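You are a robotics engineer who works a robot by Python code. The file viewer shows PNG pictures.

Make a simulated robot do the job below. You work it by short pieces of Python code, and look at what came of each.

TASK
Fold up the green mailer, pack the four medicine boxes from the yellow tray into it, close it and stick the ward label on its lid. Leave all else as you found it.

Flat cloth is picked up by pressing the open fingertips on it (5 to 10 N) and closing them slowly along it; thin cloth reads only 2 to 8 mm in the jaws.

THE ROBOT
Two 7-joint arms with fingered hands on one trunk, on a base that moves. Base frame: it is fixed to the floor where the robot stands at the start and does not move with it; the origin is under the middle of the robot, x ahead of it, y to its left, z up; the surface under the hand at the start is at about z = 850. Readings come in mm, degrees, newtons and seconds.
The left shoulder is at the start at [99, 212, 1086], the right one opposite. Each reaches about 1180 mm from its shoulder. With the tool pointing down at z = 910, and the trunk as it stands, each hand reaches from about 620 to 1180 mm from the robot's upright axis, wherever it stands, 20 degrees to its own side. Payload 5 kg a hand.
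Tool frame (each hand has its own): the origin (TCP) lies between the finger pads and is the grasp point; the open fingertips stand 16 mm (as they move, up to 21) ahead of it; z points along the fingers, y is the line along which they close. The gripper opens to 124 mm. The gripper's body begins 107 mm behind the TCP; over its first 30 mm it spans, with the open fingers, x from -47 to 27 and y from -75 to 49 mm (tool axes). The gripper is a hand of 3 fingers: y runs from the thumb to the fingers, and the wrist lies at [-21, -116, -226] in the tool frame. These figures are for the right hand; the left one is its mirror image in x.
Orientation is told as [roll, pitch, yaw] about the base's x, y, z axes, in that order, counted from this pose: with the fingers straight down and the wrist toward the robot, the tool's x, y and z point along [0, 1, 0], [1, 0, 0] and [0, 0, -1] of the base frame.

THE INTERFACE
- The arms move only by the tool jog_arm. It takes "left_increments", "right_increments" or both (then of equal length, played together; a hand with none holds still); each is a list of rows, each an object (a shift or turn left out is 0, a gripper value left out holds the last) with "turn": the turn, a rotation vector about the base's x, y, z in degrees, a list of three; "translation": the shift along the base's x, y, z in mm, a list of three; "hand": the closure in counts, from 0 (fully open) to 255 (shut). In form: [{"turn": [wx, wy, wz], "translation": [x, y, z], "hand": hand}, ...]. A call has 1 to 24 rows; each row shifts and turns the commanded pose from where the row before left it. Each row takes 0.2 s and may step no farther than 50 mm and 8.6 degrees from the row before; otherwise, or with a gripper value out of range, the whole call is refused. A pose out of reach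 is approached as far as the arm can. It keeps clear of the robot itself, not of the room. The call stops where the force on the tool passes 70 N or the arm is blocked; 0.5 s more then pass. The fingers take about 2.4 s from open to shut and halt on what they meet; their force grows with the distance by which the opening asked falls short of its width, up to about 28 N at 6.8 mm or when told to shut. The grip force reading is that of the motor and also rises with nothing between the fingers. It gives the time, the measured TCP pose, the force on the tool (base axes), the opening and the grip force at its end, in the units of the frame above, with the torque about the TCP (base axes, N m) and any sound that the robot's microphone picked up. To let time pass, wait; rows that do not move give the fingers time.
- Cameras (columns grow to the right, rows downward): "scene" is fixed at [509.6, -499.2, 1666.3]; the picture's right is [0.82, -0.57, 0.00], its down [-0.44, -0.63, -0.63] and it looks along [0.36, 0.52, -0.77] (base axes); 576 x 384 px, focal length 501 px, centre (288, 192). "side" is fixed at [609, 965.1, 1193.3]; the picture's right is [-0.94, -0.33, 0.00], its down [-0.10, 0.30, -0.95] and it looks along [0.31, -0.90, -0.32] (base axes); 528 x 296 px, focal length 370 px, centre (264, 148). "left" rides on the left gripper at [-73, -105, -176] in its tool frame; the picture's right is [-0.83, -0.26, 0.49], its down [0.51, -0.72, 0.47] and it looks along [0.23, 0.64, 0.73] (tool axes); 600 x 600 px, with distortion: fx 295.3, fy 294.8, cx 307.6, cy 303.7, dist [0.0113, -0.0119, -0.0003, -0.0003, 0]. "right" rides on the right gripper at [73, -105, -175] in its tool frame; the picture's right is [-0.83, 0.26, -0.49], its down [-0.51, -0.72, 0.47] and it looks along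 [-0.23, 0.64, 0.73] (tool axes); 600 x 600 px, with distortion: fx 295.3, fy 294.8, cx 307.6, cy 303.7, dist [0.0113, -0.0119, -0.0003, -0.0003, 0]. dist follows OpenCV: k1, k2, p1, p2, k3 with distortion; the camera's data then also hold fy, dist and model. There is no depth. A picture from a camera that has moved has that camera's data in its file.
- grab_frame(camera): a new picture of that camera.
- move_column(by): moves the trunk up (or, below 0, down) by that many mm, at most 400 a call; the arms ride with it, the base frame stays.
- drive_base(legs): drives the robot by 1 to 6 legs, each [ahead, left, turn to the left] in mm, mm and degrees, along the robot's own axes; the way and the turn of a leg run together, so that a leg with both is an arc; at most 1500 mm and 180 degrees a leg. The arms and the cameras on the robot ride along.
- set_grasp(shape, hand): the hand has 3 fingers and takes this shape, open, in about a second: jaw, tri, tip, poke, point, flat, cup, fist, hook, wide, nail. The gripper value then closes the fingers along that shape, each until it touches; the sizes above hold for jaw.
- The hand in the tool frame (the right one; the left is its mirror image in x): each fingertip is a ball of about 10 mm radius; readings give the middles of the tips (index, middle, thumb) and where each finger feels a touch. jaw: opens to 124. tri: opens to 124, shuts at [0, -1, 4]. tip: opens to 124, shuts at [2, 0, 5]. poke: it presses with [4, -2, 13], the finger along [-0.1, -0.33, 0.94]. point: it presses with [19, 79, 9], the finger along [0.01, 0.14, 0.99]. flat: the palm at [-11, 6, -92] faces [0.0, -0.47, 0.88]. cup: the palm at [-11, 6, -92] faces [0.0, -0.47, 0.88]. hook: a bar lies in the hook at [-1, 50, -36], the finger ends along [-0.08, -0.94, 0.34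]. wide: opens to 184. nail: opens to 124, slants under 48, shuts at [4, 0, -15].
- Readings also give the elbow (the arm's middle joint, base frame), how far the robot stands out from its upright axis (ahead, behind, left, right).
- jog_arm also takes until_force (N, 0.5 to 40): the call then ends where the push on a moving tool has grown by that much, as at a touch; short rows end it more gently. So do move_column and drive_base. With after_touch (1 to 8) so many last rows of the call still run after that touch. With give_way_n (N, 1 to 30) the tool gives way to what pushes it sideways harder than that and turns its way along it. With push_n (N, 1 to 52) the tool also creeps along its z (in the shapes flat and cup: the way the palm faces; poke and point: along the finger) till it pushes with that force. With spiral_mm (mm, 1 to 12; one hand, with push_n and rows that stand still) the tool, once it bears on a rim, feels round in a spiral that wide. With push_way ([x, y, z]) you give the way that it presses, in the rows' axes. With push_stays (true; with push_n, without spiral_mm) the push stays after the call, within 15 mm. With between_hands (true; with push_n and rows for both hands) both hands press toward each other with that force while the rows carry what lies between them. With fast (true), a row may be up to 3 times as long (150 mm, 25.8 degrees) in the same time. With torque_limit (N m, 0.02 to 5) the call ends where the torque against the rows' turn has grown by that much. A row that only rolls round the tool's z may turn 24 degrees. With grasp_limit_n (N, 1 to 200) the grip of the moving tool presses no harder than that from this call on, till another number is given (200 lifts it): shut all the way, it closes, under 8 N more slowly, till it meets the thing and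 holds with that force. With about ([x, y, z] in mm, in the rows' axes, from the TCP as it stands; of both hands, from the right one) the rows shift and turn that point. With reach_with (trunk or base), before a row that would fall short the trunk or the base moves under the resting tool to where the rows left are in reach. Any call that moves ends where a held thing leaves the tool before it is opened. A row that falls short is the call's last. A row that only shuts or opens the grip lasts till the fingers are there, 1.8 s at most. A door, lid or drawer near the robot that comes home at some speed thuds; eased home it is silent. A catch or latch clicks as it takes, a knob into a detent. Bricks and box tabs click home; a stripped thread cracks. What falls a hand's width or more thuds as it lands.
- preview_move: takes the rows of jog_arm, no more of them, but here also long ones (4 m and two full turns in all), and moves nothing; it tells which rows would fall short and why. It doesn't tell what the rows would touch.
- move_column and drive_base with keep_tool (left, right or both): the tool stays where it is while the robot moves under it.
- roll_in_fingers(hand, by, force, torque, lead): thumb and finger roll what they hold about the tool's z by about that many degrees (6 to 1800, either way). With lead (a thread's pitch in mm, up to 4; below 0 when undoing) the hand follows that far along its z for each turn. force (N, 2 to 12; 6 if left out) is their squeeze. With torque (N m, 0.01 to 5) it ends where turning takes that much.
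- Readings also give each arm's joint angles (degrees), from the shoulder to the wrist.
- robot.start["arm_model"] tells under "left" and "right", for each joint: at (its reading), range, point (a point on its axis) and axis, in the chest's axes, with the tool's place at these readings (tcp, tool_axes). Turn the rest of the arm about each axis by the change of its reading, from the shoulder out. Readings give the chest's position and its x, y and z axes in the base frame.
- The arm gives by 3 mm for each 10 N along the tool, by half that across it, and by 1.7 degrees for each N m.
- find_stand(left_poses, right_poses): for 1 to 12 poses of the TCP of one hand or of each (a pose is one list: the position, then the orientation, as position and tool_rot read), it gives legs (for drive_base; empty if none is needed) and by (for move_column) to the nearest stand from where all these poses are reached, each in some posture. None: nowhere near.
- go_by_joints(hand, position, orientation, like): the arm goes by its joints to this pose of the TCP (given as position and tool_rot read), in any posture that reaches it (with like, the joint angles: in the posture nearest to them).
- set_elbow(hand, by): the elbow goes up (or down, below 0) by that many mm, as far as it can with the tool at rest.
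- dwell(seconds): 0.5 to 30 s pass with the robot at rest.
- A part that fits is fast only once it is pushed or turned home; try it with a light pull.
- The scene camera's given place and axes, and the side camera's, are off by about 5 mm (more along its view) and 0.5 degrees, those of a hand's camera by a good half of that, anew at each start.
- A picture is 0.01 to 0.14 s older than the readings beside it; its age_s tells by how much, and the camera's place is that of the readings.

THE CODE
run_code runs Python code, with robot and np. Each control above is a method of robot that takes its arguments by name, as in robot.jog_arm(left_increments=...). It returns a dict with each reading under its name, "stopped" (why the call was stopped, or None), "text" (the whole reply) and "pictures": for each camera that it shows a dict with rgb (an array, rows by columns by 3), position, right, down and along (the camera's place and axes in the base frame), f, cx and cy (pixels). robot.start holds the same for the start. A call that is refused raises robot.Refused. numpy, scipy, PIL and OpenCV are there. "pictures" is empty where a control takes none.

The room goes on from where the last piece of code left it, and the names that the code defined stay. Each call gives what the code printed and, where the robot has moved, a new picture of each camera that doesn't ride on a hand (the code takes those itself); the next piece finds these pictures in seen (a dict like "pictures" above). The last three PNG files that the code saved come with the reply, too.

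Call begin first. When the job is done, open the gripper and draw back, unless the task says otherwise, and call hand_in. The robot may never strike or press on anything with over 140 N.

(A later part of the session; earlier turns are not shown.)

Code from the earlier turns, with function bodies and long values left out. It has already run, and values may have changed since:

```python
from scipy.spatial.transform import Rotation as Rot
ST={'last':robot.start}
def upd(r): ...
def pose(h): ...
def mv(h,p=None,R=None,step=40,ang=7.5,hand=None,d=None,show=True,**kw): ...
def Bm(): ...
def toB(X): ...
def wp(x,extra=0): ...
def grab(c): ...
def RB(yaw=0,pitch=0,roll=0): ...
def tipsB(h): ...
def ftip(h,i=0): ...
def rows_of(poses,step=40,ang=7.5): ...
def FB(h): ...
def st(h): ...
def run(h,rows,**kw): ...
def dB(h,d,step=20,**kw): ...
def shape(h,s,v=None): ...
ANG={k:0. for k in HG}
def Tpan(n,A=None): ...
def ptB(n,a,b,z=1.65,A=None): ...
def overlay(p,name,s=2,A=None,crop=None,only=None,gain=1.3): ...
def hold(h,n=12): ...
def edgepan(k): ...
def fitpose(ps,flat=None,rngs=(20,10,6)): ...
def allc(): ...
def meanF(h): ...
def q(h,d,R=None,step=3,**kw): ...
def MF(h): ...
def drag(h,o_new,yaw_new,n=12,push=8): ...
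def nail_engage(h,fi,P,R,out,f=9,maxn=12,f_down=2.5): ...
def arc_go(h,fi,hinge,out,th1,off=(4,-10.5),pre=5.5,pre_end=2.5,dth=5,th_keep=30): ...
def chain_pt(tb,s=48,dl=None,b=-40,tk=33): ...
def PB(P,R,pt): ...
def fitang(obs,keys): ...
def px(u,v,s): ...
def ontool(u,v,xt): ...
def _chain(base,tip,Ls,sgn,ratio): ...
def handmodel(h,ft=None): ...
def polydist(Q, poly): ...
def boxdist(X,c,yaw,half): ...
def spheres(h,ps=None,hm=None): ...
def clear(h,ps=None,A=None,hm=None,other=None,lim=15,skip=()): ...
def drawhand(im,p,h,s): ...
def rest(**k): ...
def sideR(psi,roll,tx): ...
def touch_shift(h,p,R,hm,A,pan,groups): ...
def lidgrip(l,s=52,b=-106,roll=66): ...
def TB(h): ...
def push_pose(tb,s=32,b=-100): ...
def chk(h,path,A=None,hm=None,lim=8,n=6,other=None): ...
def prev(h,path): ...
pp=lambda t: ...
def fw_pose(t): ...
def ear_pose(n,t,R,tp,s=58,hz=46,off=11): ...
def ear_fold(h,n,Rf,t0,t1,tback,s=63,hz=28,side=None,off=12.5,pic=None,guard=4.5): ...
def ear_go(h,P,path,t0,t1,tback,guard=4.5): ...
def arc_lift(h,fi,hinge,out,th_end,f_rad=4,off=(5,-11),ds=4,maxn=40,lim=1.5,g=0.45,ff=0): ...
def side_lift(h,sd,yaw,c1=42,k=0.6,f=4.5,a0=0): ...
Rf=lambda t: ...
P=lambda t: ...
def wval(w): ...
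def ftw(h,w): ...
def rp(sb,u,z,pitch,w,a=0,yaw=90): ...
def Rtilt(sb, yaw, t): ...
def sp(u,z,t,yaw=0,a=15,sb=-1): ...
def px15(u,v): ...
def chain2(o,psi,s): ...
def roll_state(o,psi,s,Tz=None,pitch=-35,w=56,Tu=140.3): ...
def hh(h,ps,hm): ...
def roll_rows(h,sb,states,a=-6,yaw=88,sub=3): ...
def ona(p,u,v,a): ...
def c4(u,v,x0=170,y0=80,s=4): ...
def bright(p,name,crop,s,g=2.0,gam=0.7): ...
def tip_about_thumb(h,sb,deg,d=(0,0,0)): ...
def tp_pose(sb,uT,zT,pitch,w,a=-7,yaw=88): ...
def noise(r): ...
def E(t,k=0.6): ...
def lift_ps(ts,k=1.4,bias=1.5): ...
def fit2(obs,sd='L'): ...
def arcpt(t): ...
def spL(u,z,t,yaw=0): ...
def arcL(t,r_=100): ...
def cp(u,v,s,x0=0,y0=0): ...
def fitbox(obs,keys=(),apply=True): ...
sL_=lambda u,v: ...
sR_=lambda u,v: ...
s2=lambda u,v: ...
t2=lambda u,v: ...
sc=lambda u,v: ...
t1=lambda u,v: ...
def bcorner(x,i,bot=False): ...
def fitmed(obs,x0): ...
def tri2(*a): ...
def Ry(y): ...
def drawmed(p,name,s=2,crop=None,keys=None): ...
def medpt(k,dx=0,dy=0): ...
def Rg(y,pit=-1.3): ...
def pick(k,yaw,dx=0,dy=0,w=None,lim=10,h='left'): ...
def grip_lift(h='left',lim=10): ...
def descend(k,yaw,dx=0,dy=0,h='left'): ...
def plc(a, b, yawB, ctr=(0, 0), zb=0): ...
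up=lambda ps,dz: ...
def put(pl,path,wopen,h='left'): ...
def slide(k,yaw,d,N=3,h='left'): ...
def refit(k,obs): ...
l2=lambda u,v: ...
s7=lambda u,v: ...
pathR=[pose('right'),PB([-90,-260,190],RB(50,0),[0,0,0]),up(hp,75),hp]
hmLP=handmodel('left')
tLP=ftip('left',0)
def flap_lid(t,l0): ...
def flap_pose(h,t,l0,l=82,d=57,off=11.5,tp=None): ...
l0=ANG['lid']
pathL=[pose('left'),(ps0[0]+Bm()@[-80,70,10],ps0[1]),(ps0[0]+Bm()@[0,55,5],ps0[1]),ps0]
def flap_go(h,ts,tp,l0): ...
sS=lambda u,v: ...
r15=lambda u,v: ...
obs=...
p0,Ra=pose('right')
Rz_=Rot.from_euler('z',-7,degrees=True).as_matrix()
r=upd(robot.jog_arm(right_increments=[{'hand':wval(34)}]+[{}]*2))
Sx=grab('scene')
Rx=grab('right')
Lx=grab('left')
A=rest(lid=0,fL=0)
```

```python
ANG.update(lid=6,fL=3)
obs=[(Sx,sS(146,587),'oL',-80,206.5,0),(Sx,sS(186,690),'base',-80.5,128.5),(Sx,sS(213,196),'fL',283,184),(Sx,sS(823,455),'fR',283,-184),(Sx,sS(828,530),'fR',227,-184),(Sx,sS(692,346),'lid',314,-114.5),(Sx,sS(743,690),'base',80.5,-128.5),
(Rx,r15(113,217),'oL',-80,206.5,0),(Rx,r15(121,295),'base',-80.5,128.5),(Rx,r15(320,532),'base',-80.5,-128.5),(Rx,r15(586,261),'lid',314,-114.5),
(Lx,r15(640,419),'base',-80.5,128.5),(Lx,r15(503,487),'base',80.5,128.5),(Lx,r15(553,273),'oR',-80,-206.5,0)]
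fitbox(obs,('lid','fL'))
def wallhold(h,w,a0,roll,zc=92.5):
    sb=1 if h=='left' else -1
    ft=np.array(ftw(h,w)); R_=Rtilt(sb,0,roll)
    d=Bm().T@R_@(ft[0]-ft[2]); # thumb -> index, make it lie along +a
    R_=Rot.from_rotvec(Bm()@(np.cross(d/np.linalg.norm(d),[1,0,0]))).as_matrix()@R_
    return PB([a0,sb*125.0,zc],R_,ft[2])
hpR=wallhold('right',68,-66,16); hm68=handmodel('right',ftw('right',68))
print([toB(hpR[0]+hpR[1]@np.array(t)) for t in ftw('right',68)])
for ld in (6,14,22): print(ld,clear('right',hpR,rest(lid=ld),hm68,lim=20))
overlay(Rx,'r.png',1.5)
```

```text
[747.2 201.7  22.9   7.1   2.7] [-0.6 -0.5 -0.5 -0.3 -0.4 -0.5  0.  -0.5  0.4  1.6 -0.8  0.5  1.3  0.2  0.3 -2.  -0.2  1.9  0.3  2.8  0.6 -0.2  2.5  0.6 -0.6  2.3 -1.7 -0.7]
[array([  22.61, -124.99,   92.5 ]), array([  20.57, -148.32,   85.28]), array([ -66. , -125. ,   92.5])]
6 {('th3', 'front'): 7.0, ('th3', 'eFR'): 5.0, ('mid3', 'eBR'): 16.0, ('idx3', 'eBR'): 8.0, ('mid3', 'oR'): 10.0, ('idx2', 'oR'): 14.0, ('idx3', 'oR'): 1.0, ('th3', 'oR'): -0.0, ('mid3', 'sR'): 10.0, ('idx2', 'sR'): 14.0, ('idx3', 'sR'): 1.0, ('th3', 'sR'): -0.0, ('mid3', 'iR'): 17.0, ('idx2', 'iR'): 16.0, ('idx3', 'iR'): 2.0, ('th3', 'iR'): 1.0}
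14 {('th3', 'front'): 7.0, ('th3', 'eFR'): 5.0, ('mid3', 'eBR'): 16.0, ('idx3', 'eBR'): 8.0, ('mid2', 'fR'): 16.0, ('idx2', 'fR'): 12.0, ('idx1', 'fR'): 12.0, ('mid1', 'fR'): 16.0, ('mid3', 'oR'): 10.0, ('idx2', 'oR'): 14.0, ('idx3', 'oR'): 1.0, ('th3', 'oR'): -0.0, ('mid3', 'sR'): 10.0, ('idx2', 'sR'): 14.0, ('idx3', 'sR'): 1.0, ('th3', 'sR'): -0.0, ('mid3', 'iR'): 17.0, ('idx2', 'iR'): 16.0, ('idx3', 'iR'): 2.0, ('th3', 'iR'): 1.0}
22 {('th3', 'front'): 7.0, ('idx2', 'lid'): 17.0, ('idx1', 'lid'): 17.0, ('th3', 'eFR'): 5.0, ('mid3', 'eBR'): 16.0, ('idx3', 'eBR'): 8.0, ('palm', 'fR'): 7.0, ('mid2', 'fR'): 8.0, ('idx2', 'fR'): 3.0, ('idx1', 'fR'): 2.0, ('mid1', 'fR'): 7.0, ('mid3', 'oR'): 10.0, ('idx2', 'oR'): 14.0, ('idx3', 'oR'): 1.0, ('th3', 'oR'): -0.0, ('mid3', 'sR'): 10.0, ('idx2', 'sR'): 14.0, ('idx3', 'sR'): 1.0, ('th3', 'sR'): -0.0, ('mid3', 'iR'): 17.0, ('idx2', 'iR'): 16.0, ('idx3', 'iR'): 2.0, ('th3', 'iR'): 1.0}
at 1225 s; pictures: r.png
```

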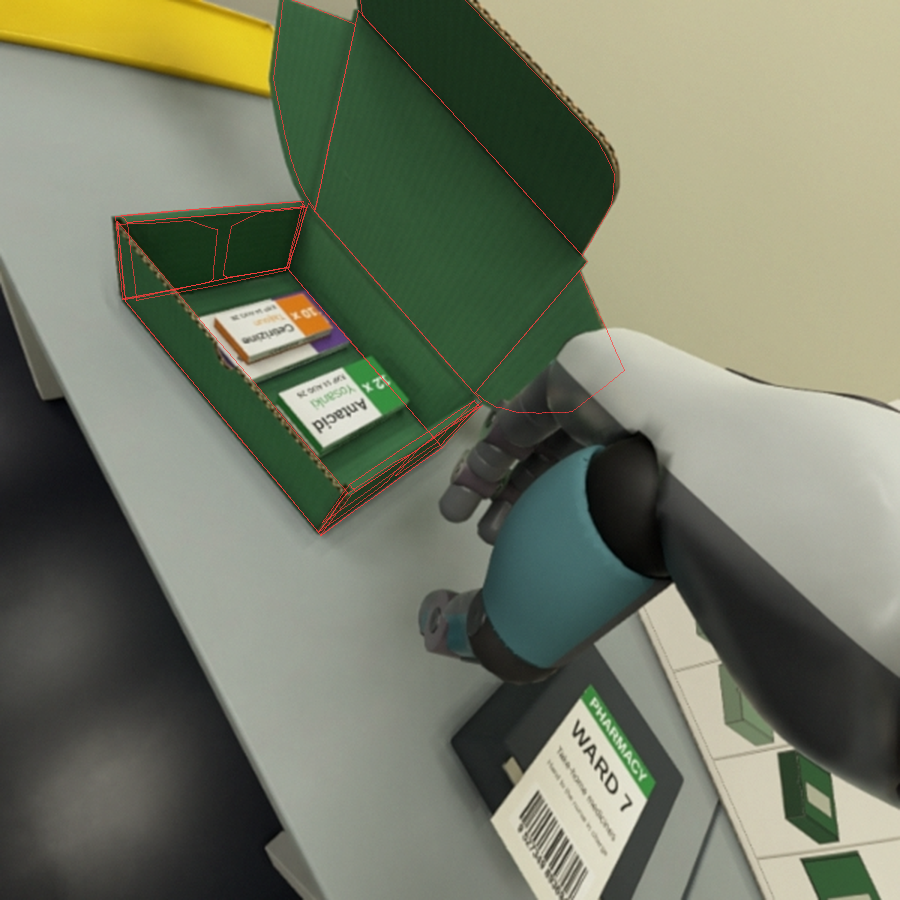

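```python
def wallhold(h,w,a0,roll,zc=92.5,u=123):
    sb=1 if h=='left' else -1
    ft=np.array(ST['last'][h+'_fingertips']) if w is None else np.array(ftw(h,w)); R_=Rtilt(sb,0,roll)
    d=Bm().T@R_@(ft[0]-ft[2]); ax=np.cross(d/np.linalg.norm(d),[1,0,0])
    R_=Rot.from_rotvec(Bm()@ax).as_matrix()@R_
    return PB([a0,sb*u,zc],R_,ft[2])
def holdv(h,n):
    r=upd(robot.jog_arm(**{h+'_increments':[{}]*8},push_n=n,push_stays=True,push_way=[0,0,-1])); st(h); return r
shape('right','jaw',wval(68))
hpR=wallhold('right',None,-66,7)
path=[pose('right'),up(hpR,35),up(hpR,7)]; chk('right',path,lim=6)
for p_,R_ in path[1:]: mv('right',p_,R_,step=20,show=False)
dB('right',[0,0,-12],step=1.5,until_force=5); holdv('right',28)
l0=7.0
def flap_lid(t,l0): return l0+np.interp(t,[-20,3,12,25,45,70,90,110,135],[0,0,7,11,12,10,5,-1,-9])
def flap_pose(h,t,l0,l=78,d=None,off=11.5,tp=None):
    sb=1 if h=='left' else -1; n='fL' if sb>0 else 'fR'
    if d is None: d=np.interp(t,[0,70,110],[60,60,55])
    A=rest(**{n:t,'lid':flap_lid(t,l0)})
    return PB(ptB(n,158+l,sb*(114.5+d),1.65-off,A),RB(-sb*84,-14),tp),A
for t in (-12,3,25,45,70,90,110,130):
    ps,A=flap_pose('left',t,l0,tp=tLP); print(t,toB(ps[0]+ps[1]@tLP),round(A['lid']),clear('left',ps,A,hmLP,lim=10),hh('left',ps,hmLP)[0], np.round(ptB('fL',168,138,1.65,A)),np.round(ptB('fL',180,152,1.65,A)))
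ps0=flap_pose('left',-12,l0,tp=tLP)[0]
pathL=[pose('left'),(ps0[0]+Bm()@[0,55,5],ps0[1]),ps0]
chk('left',pathL,hm=hmLP); prev('left',pathL)
```

```text
R tips [[21.6, -125.6, 93.0], [17.2, -149.8, 88.7], [-68.2, -124.4, 95.0]] F [ 0.  -0.7  0.3] w 66.8 g 0.0 STOP stopped in row 8 (right hand): the force on the tool changed by as muc []
R tips [[21.6, -125.3, 93.0], [18.1, -149.1, 88.6], [-68.6, -123.4, 94.4]] F [-1.5 -0.4 28. ] w 67.8 g 0.0  ['right_touch: [[8.7, 46.1, 15.7], -, [-3.3, -49.9, 14.8]]']
-12 [100.45 170.8  159.7 ] 7 {('idx2', 'fL'): 2.0, ('idx1', 'fL'): 4.0, ('idx3', 'fL'): 0.0} 287 [ 87. 137.  90.] [ 89. 151. 103.]
3 [ 85.12 175.02 158.49] 7 {('idx2', 'fL'): 2.0, ('idx1', 'fL'): 7.0, ('idx3', 'fL'): 0.0} 289 [ 81. 138.  90.] [ 79. 152. 102.]
25 [ 47.69 173.74 151.25] 18 {('idx2', 'fL'): 5.0, ('idx3', 'fL'): 0.0} 281 [ 71. 136.  87.] [ 62. 148.  97.]
45 [ 27.89 165.06 145.12] 19 {('idx2', 'fL'): 3.0, ('idx3', 'fL'): 0.0} 266 [ 64. 131.  85.] [ 51. 141.  94.]
70 [ 12.62 145.83 142.46] 17 {('idx2', 'fL'): -0.0, ('idx3', 'fL'): 0.0} 243 [ 59. 123.  84.] [ 43. 127.  93.]
90 [ 13.34 126.   147.52] 12 {('idx2', 'fL'): -3.0, ('idx1', 'fL'): 9.0, ('idx3', 'fL'): -2.0} 227 [ 58. 114.  86.] [ 42. 114.  96.]
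110 [ 22.65 106.5  154.53] 6 {('idx2', 'fL'): -4.0, ('idx1', 'fL'): 6.0, ('idx3', 'fL'): -3.0} 215 [ 60. 106.  89.] [ 46. 102. 100.]
130 [ 37.41  87.96 160.48] 0 {('idx2', 'fL'): -3.0, ('idx1', 'fL'): 5.0, ('idx3', 'fL'): -2.0} 199 [65. 99. 91.] [ 55.  90. 104.]
every row is in reach
at 1237 s; pictures: scene, side
```

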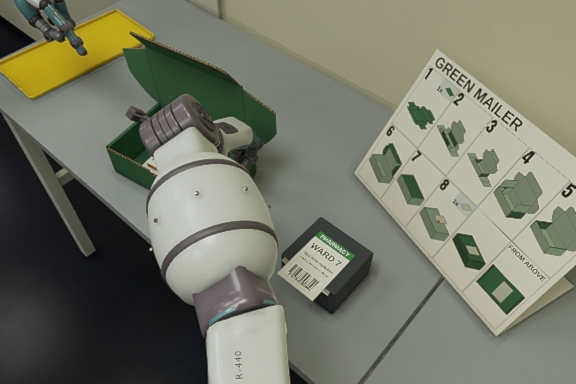

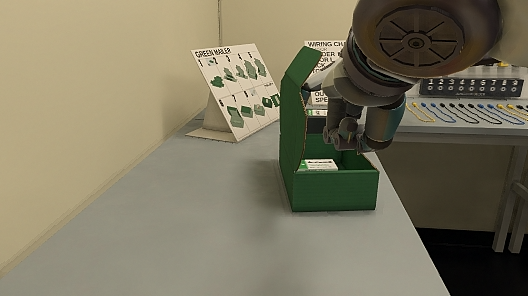

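```python
for p_,R_ in pathL[1:]: mv('left',p_,R_,step=20,show=False)
for ts in ([-5,3,8,14,20,26],[32,38,45]):
    r=flap_go('left',ts,tLP,l0)
    if r['stopped']: break
A=flap_pose('left',45,l0,tp=tLP)[1]
Sx=grab('scene'); Rx=grab('right'); Lx=grab('left'); overlay(Sx,'s.png',4,A=A,crop=(70,0,310,230)); overlay(Rx,'r.png',1.5,A=A); overlay(Lx,'l.png',1.5,A=A)
```

```text
26 [ 48.8 174.6 151.9] [1.97 0.03 0.08] None [[-25.2, 84.1, 7.1], None, None]
45 [ 29.7 165.6 143.2] [1.69 1.94 1.9 ] None [[-24.6, 85.0, 8.3], None, None]
at 1246 s; pictures: scene, side, s.png, r.png, l.png
```

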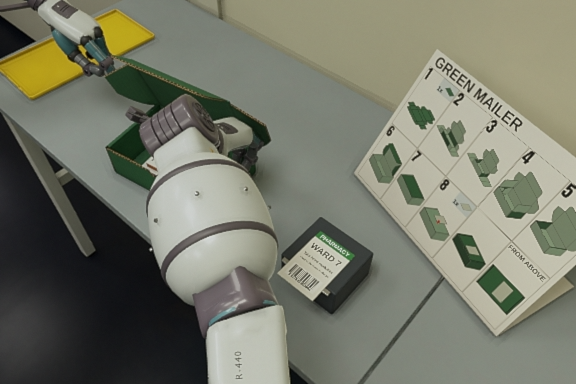

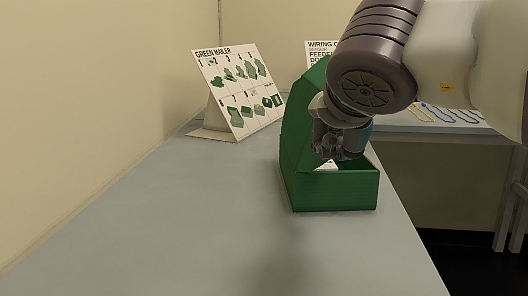

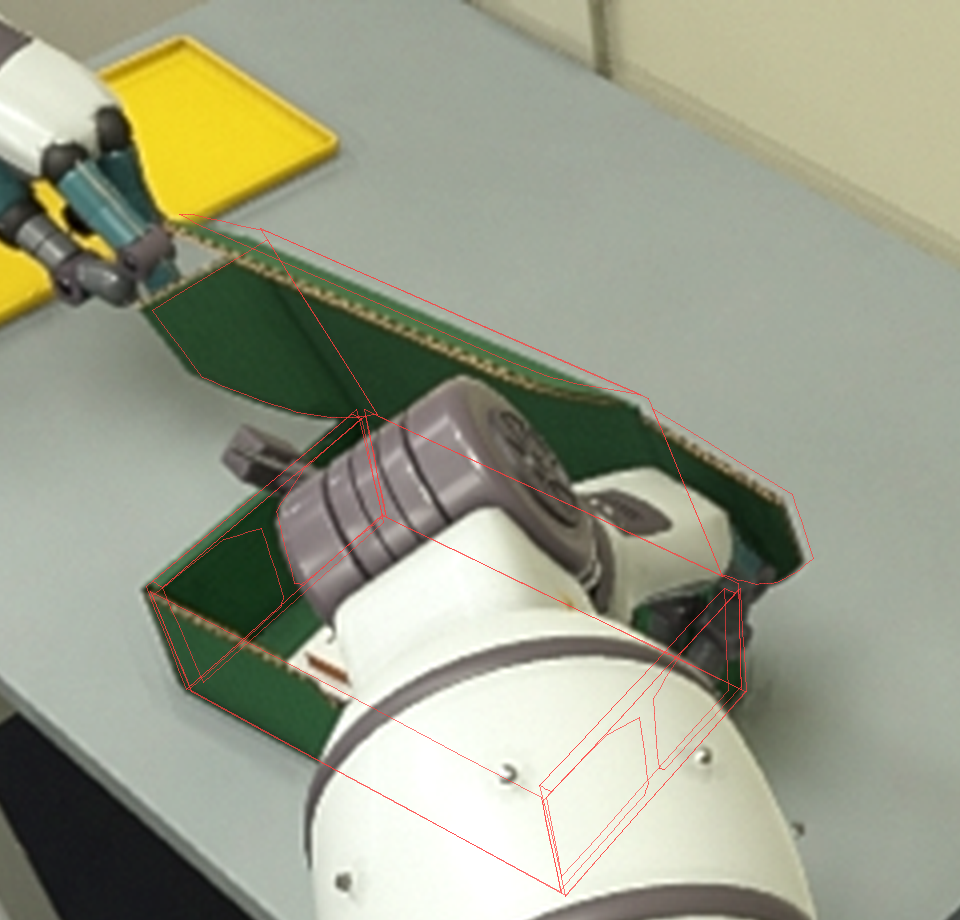

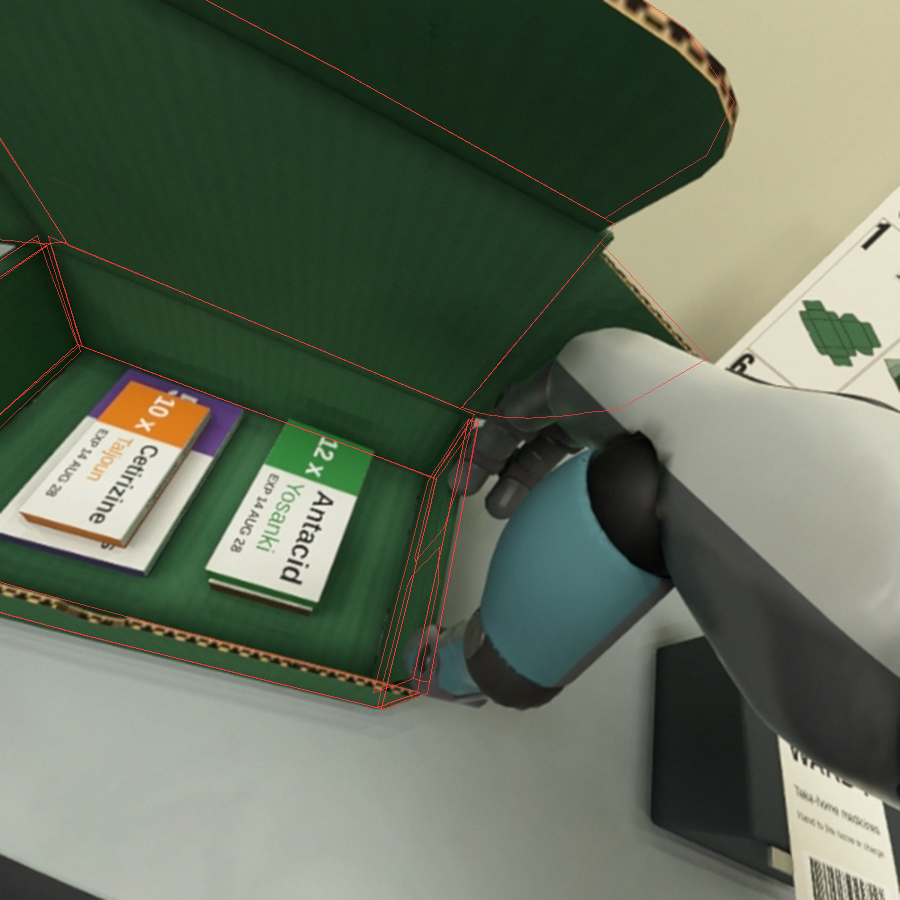

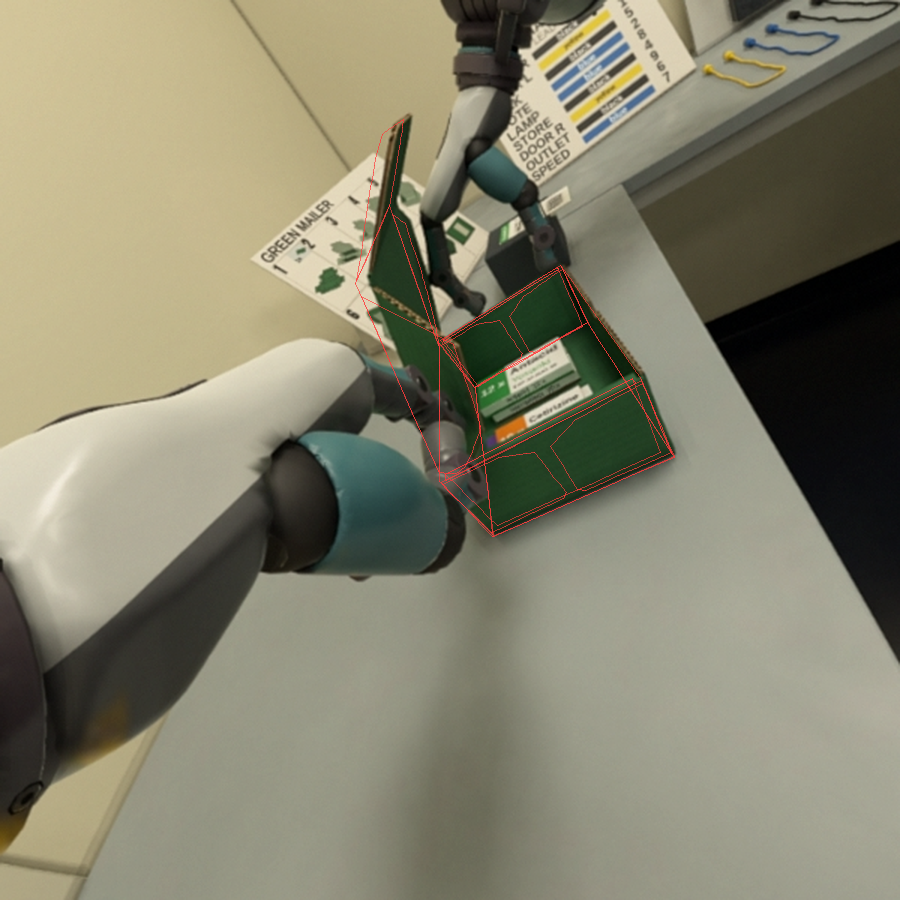

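```python
for ts in ([52,58,64,70],[77,84,90,97]):
    r=flap_go('left',ts,tLP,l0)
    if r['stopped']: break
A=flap_pose('left',97,l0,tp=tLP)[1]
Sx=grab('scene'); Rx=grab('right'); Lx=grab('left'); overlay(Sx,'s.png',4,A=A,crop=(70,0,310,230)); overlay(Lx,'l.png',1.5,A=A)
```

```text
70 [ 11.5 146.9 142.4] [ 1.79  1.48 -0.09] None [[-25.9, 85.3, 6.8], None, None]
97 [ 16.6 121.6 146.2] [0.1  2.22 0.31] None [[-14.3, 86.5, 7.5], None, None]
at 1250 s; pictures: scene, side, s.png, l.png
```

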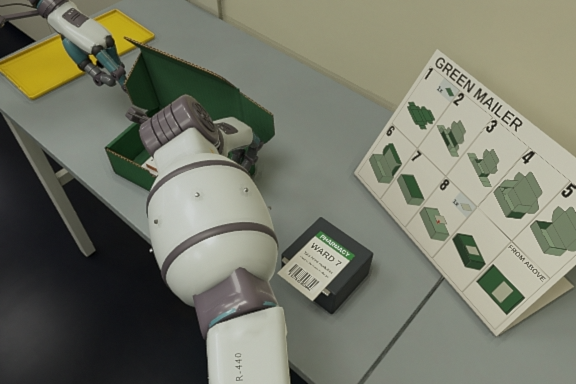

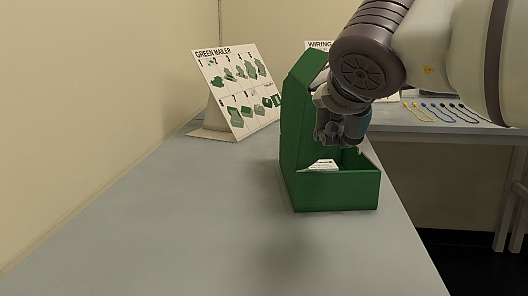

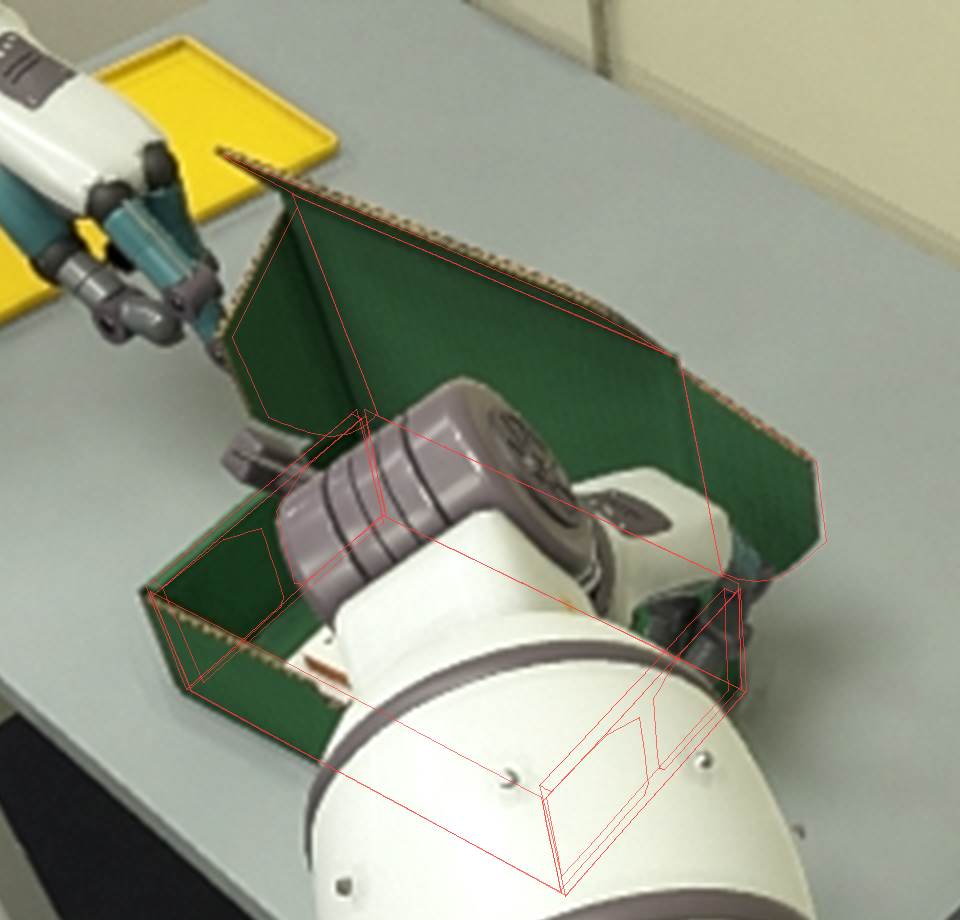

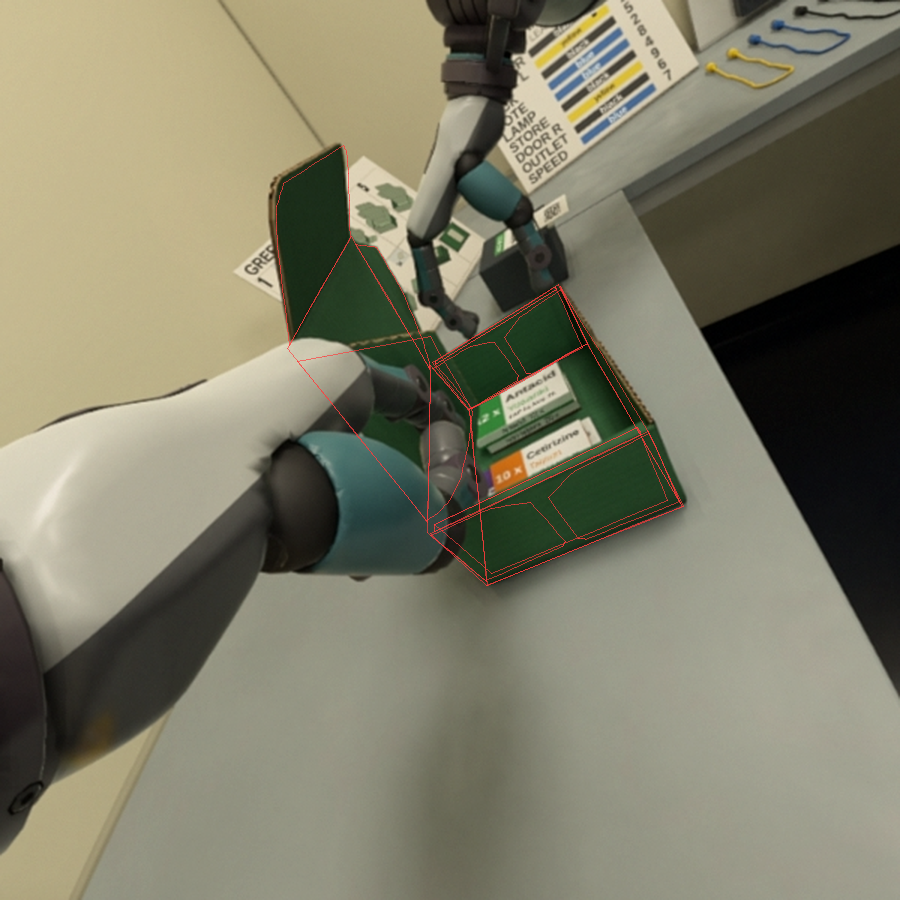

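```python
for ts in ([103,109,115],[121,127,133]):
    r=flap_go('left',ts,tLP,l0)
    if r['stopped']: break
A=flap_pose('left',133,l0,tp=tLP)[1]
Lx=grab('left'); Sx=grab('scene'); overlay(Sx,'s0.png',4,A=A,crop=(70,0,310,230))
flap_go('left',[124,115,106,97,88,80,72],tLP,l0)
dB('left',[-10,40,10],step=12)
A=rest(fL=88,lid=5)
Sx=grab('scene'); Rx=grab('right'); Lx=grab('left'); overlay(Sx,'s.png',4,A=A,crop=(70,0,310,230)); overlay(Lx,'l.png',1.5,A=A)
```

```text
115 [ 26.8 102.5 155.4] [-0.47  1.91 -0.29] None [[-14.0, 86.9, 7.2], None, None]
133 [ 40.   85.1 161. ] [-1.03  2.7  -0.41] None [[-13.7, 86.1, 7.1], None, None]
72 [ 12.8 144.8 143.3] [-0.03  0.33  0.21] None None
L tips [[2.3, 184.9, 153.3], [26.0, 289.2, 200.0], [-6.6, 232.2, 175.4]] F [ 0.1 -0.1  0.3] w 0.1 g 0.1  ['right_touch: [[8.8, 46.3, 16.5], -, [-3.1, -49.3, 15.1]]']
at 1259 s; pictures: scene, side, s0.png, s.png, l.png
```

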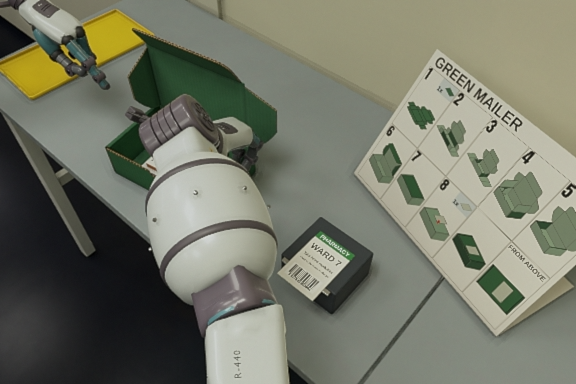

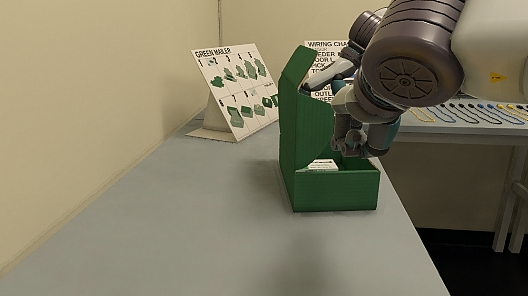

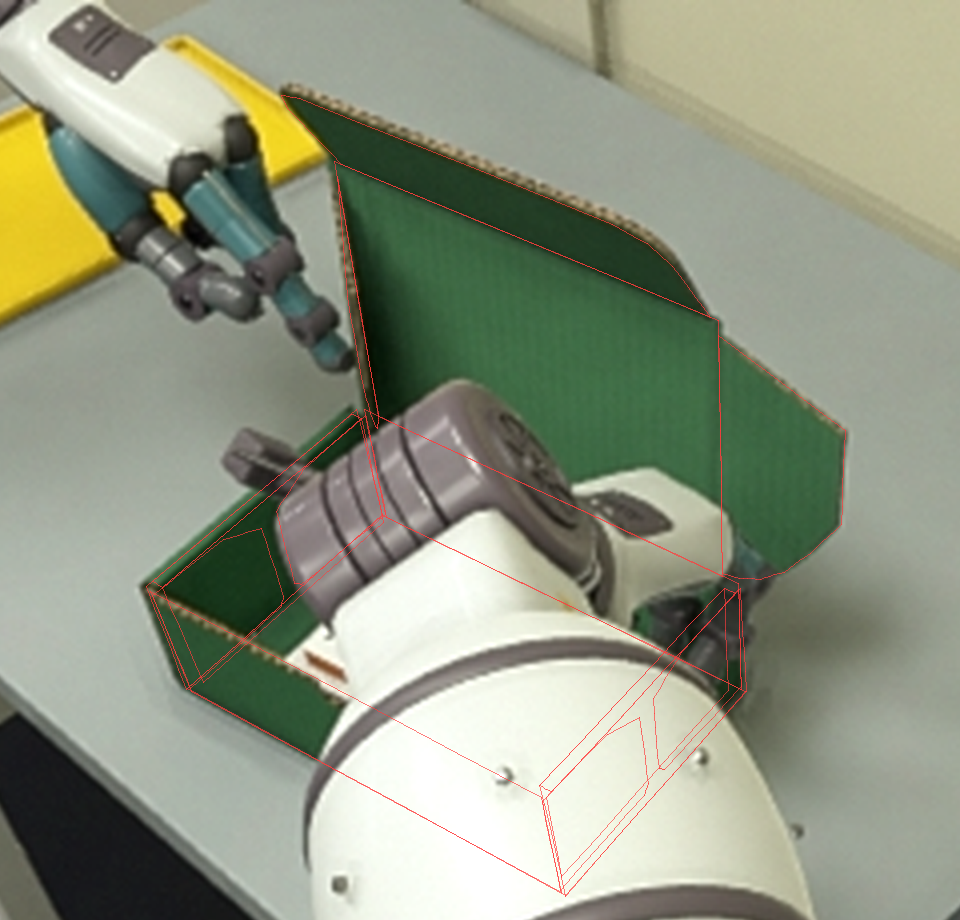

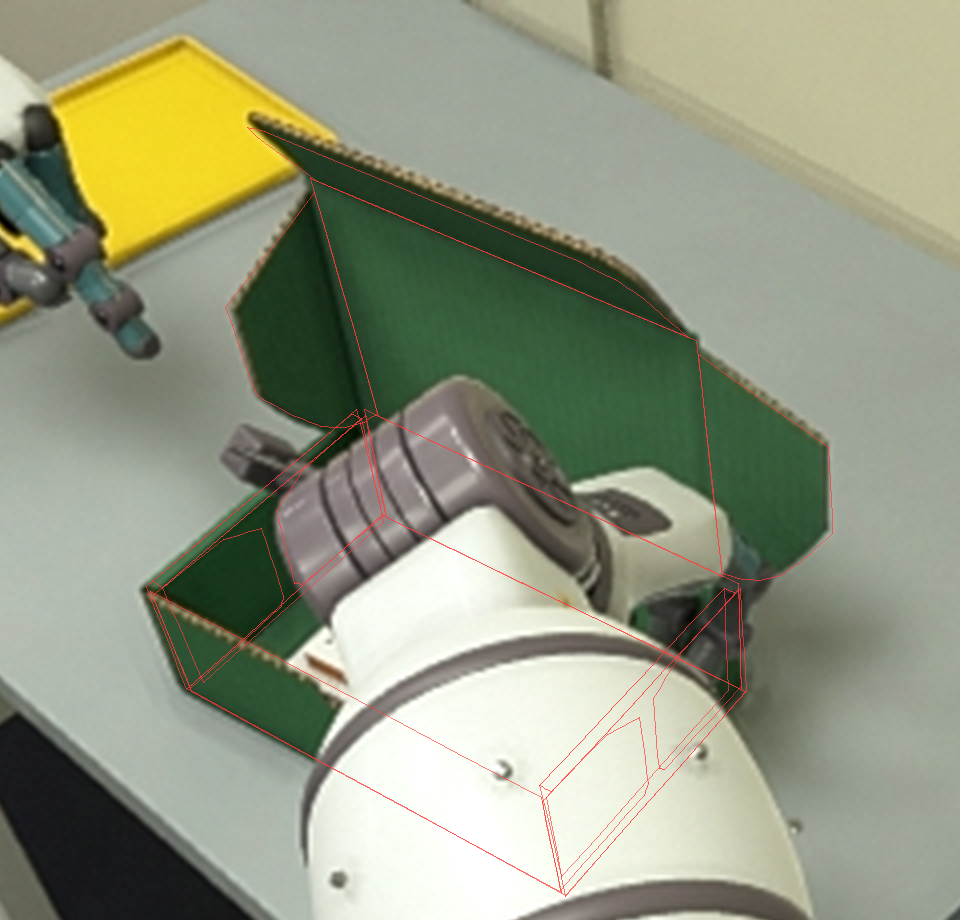

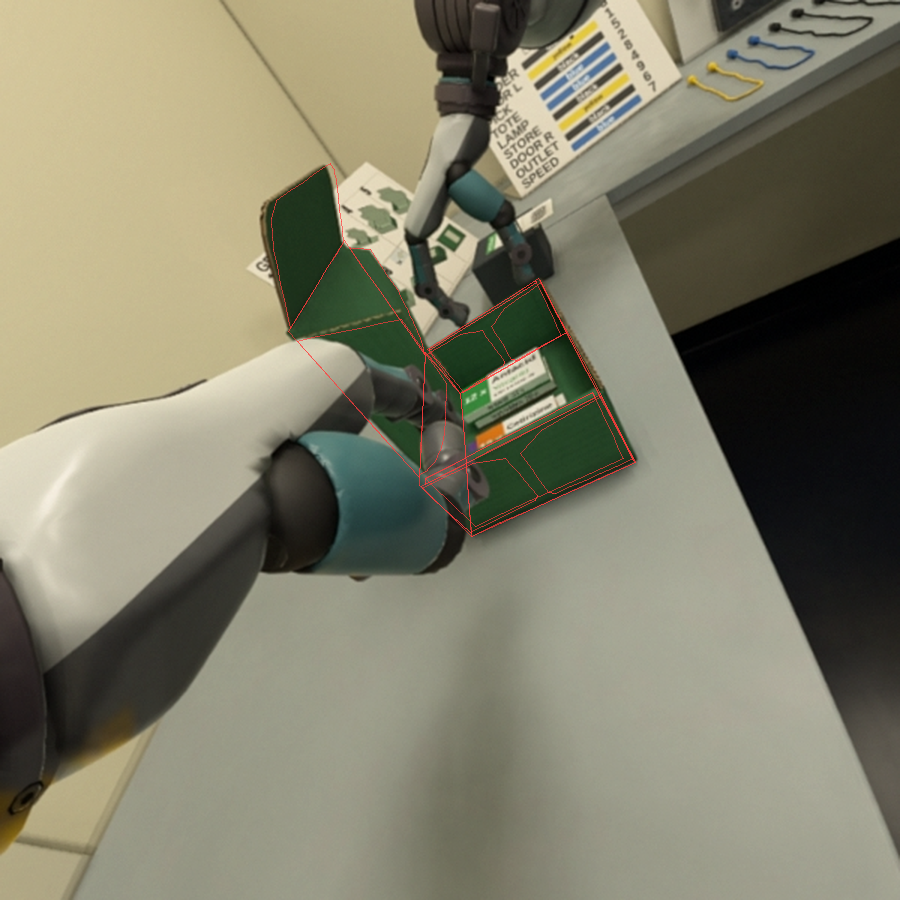

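```python
ANG.update(fL=88,lid=5)
obs=[(Sx,sS(143,586),'oL',-80,206.5,0),(Sx,sS(184,688),'base',-80.5,128.5),(Sx,sS(229,305),'fL',283,184),(Sx,sS(256,395),'fL',227,184),(Sx,sS(828,443),'fR',283,-184),(Sx,sS(832,531),'fR',227,-184),(Sx,sS(696,336),'lid',314,-114.5),(Sx,sS(744,690),'base',80.5,-128.5),
(Lx,r15(637,461),'base',-80.5,128.5),(Lx,r15(472,535),'base',80.5,128.5),(Lx,r15(540,279),'oR',-80,-206.5,0),(Lx,r15(289,333),'lid',314,114.5),(Lx,r15(402,312),'fL',283,184)]
fitbox(obs,('lid','fL'))
dB('left',[-40,30,20],step=20); shape('left','jaw',wval(68))
hpL=wallhold('left',None,-66,27,zc=94,u=126.5); hmL=handmodel('left')
print([toB(hpL[0]+hpL[1]@np.array(t)) for t in ST['last']['left_fingertips']])
for ld in (5,22,45,65,80,92): print(ld,{k:v for k,v in clear('left',hpL,rest(lid=ld,tuck=100 if ld>50 else 33),hmL,lim=12).items() if k[1] in('fL','lid','tuck')})
path=[pose('left'),(hpL[0]+Bm()@[0,25,35],hpL[1]),up(hpL,7)]; chk('left',path,lim=6); prev('left',path)
```

```text
[746.1 201.5  23.3   4.4  90.8] [-0.5  0.4 -0.6  0.9 -0.   1.   0.6  0.4  0.2  0.3 -0.   0.1  0.1  0.5  0.6  0.1  0.9  0.2  0.   1.2 -1.2 -0.8 -0.7 -1.1 -0.5  2.3]
L tips [[-35.0, 213.0, 171.6], [-11.1, 317.3, 218.5], [-43.8, 260.4, 193.8]] F [-0.1 -0.2 -0.4] w 0.1 g 0.1  ['right_touch: [[9.2, 46.8, 15.6], -, [-3.1, -48.7, 15.1]]']
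[array([ 21.76, 126.49,  94.  ]), array([ 21.52, 147.76,  82.28]), array([-66. , 126.5,  94. ])]
5 {('idx2', 'fL'): 8.0, ('idx3', 'fL'): 9.0}
22 {('idx2', 'fL'): 8.0, ('idx3', 'fL'): 3.0}
45 {('idx2', 'fL'): 8.0, ('idx3', 'fL'): 1.0}
65 {('idx2', 'lid'): 8.0, ('idx3', 'lid'): 6.0, ('th3', 'tuck'): 8.0, ('idx2', 'fL'): 8.0, ('idx3', 'fL'): 1.0, ('th3', 'fL'): 3.0}
80 {('idx3', 'lid'): 1.0, ('th2', 'lid'): 9.0, ('th3', 'lid'): 7.0, ('th3', 'tuck'): 5.0, ('idx3', 'fL'): 1.0, ('th3', 'fL'): 2.0}
92 {('idx3', 'lid'): 7.0, ('th3', 'lid'): 5.0, ('th3', 'tuck'): 10.0, ('idx3', 'fL'): 7.0, ('th3', 'fL'): 5.0}
every row is in reach
at 1263 s; pictures: scene, side
```

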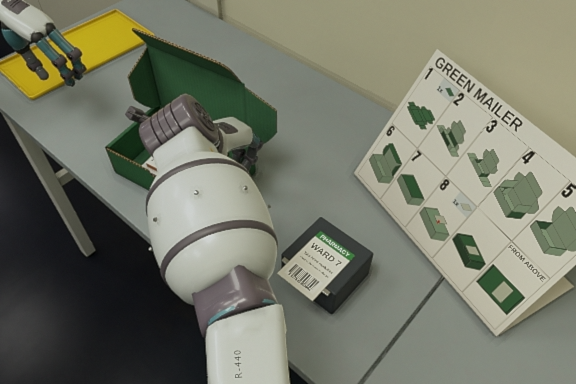

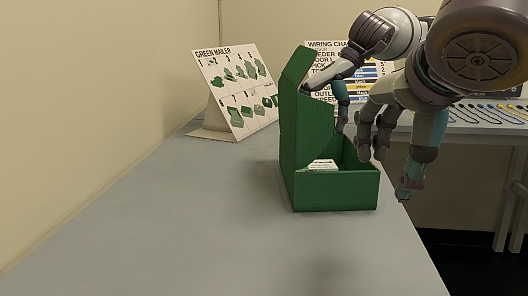

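```python
for p_,R_ in path[1:]: mv('left',p_,R_,step=20,show=False)
dB('left',[0,0,-12],step=1.5,until_force=5); holdv('left',25); st('left')
mv('right',d=[0,0,24],step=4,show=False); st('right')
mv('right',d=Bm()@np.array([-20,-70,50]),step=20,show=False)
shape('right','point'); hmRP=handmodel('right'); tRP=ftip('right',0); print(tRP); st('left')
l0=4.4
for t in (-12,3,25,45,70,90,110,133):
    ps,A=flap_pose('right',t,l0,tp=tRP); print(t,toB(ps[0]+ps[1]@tRP),round(A['lid']),clear('right',ps,A,hmRP,lim=25),hh('right',ps,hmRP)[0])
ps0=flap_pose('right',-12,l0,tp=tRP)[0]
pathR=[pose('right'),(ps0[0]+Bm()@[-90,-70,20],RB(60,-12)),(ps0[0]+Bm()@[0,-50,5],ps0[1]),ps0]
chk('right',pathR,hm=hmRP,lim=15); prev('right',pathR+[flap_pose('right',t,l0,tp=tRP)[0] for t in (45,90,133)])
Lx=grab('left'); overlay(Lx,'l.png',1.5)
```

```text
L tips [[22.4, 126.5, 93.8], [20.8, 147.9, 82.4], [-66.6, 127.0, 93.3]] F [1.  0.2 3.7] w 68.4 g 0.0 STOP stopped in row 8 (left hand): the force on the tool changed by as much ['left_touch: [-, -, [4.8, -49.1, 16.6]]', 'right_touch: [[8.9, 47.0, 14.6], -, [-2.8, -50.3, 13.4]]']
L tips [[22.9, 129.1, 91.3], [23.0, 150.2, 79.8], [-64.6, 127.9, 92.3]] F [ 1.8  4.1 25.4] w 68.4 g 0.0  ['left_touch: [[-7.2, 46.6, 15.8], -, [2.7, -49.8, 15.5]]', 'right_touch: [[9.3, 46.2, 16.2], -, [-3.1, -49.2, 15.3]]']
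L tips [[22.9, 129.1, 91.3], [23.0, 150.2, 79.8], [-64.6, 127.9, 92.3]] F [ 1.8  4.1 25.4] w 68.4 g 0.0  ['left_touch: [[-7.2, 46.6, 15.8], -, [2.7, -49.8, 15.5]]', 'right_touch: [[9.3, 46.2, 16.2], -, [-3.1, -49.2, 15.3]]']
R tips [[21.1, -126.0, 98.7], [17.5, -150.4, 96.9], [-68.3, -123.9, 99.8]] F [ 0.1 -0.9  0.3] w 66.1 g 0.2  ['left_touch: [[-7.7, 47.0, 16.1], -, [0.8, -51.3, 15.4]]']
[18.5 81.9 -2.3]
L tips [[24.2, 128.6, 89.0], [22.7, 149.1, 77.4], [-64.7, 127.1, 89.6]] F [-0.4  3.7 25.4] w 69.5 g 0.1  ['left_touch: [[-11.2, 47.0, 16.3], -, [-1.7, -51.4, 16.0]]']
-12 [ 104.05 -170.8   158.82] 4 {('idx2', 'fR'): 0.0, ('idx1', 'fR'): 1.0, ('idx3', 'fR'): 0.0, ('th3', 'fR'): 24.0} 299
3 [  88.68 -175.02  158.31] 4 {('idx2', 'fR'): 0.0, ('idx1', 'fR'): 4.0, ('idx3', 'fR'): 0.0} 299
25 [  50.95 -173.74  152.77] 15 {('idx2', 'fR'): 4.0, ('idx1', 'fR'): 17.0, ('idx3', 'fR'): 0.0} 291
45 [  30.9  -165.06  147.55] 16 {('idx2', 'fR'): 2.0, ('idx1', 'fR'): 18.0, ('idx3', 'fR'): 0.0} 281
70 [  15.52 -145.83  145.58] 14 {('idx2', 'fR'): -1.0, ('idx1', 'fR'): 14.0, ('idx3', 'fR'): 0.0} 261
90 [  16.47 -126.    150.6 ] 9 {('idx2', 'fR'): -3.0, ('idx1', 'fR'): 10.0, ('idx3', 'fR'): -2.0} 243
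110 [  26.09 -106.5   157.19] 3 {('idx2', 'fR'): -4.0, ('idx1', 'fR'): 8.0, ('idx3', 'fR'): -3.0} 226
133 [ 43.94 -85.4  162.99] -4 {('idx2', 'fR'): -2.0, ('idx1', 'fR'): 8.0, ('idx3', 'fR'): -1.0} 208
   [ 114. -271.  139.] {('idx2', 'fR'): 13.0, ('idx3', 'fR'): 14.0}
   [ 114. -261.  138.] {('idx2', 'fR'): 13.0, ('idx3', 'fR'): 13.0}
   [ 114. -251.  137.] {('idx2', 'fR'): 13.0, ('idx3', 'fR'): 13.0}
every row is in reach
at 1277 s; pictures: scene, side, l.png
```

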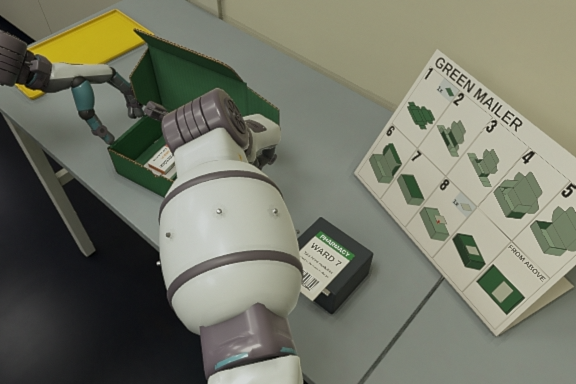

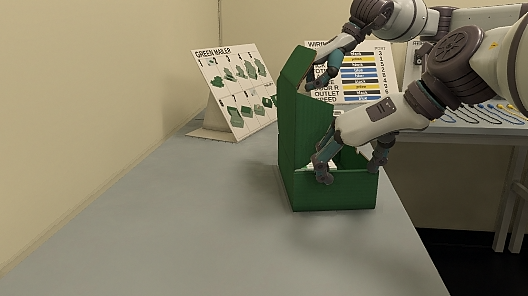

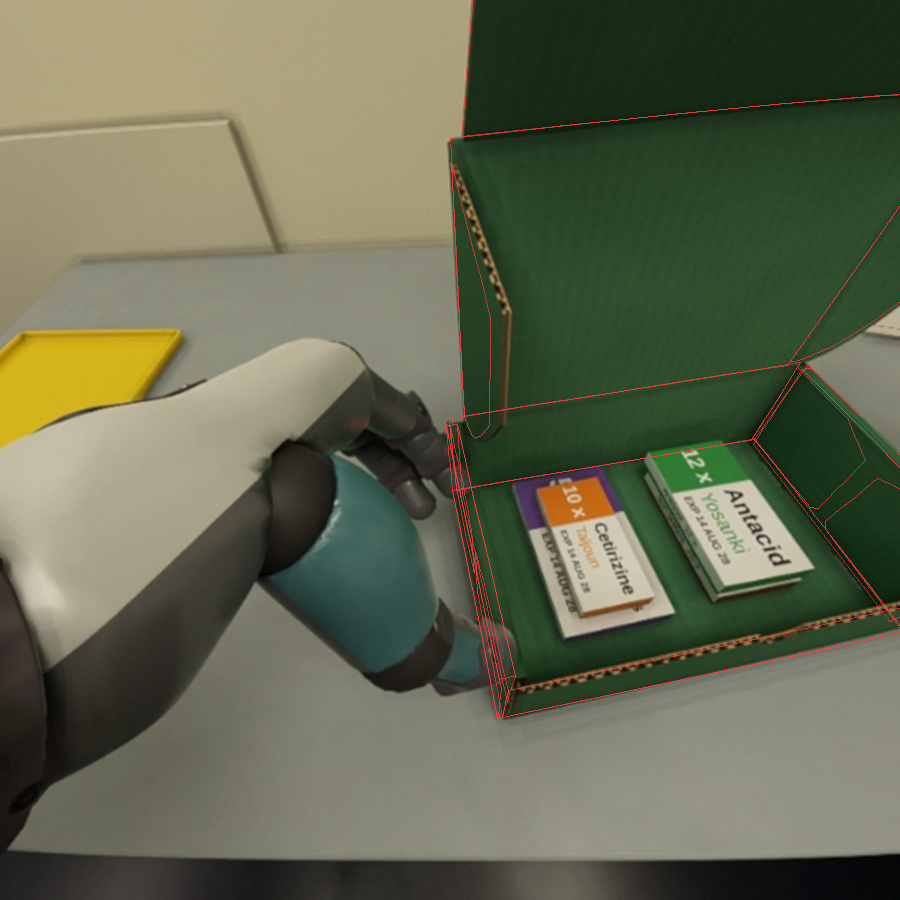

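```python
mv('left',d=[0,0,12],step=3,show=False); st('left')
mv('left',d=Bm()@np.array([0,6,22]),step=5,show=False); st('left')
mv('right',*pathR[1],show=False)
Sx=grab('scene'); Lx=grab('left'); Rx=grab('right')
overlay(Sx,'s.png',4,crop=(70,0,310,230)); overlay(Lx,'l.png',1.5); overlay(Rx,'r.png',1.5)
```

```text
L tips [[24.1, 128.6, 90.0], [22.7, 149.4, 78.8], [-65.9, 128.2, 89.8]] F [ 0.1 -0.3 -0.4] w 67.7 g 0.1  []
L tips [[22.0, 134.7, 111.7], [20.6, 155.4, 100.5], [-68.0, 134.2, 111.7]] F [ 0.2 -0.4 -0.2] w 67.7 g 0.1  []
at 1283 s; pictures: scene, side, s.png, l.png, r.png
```

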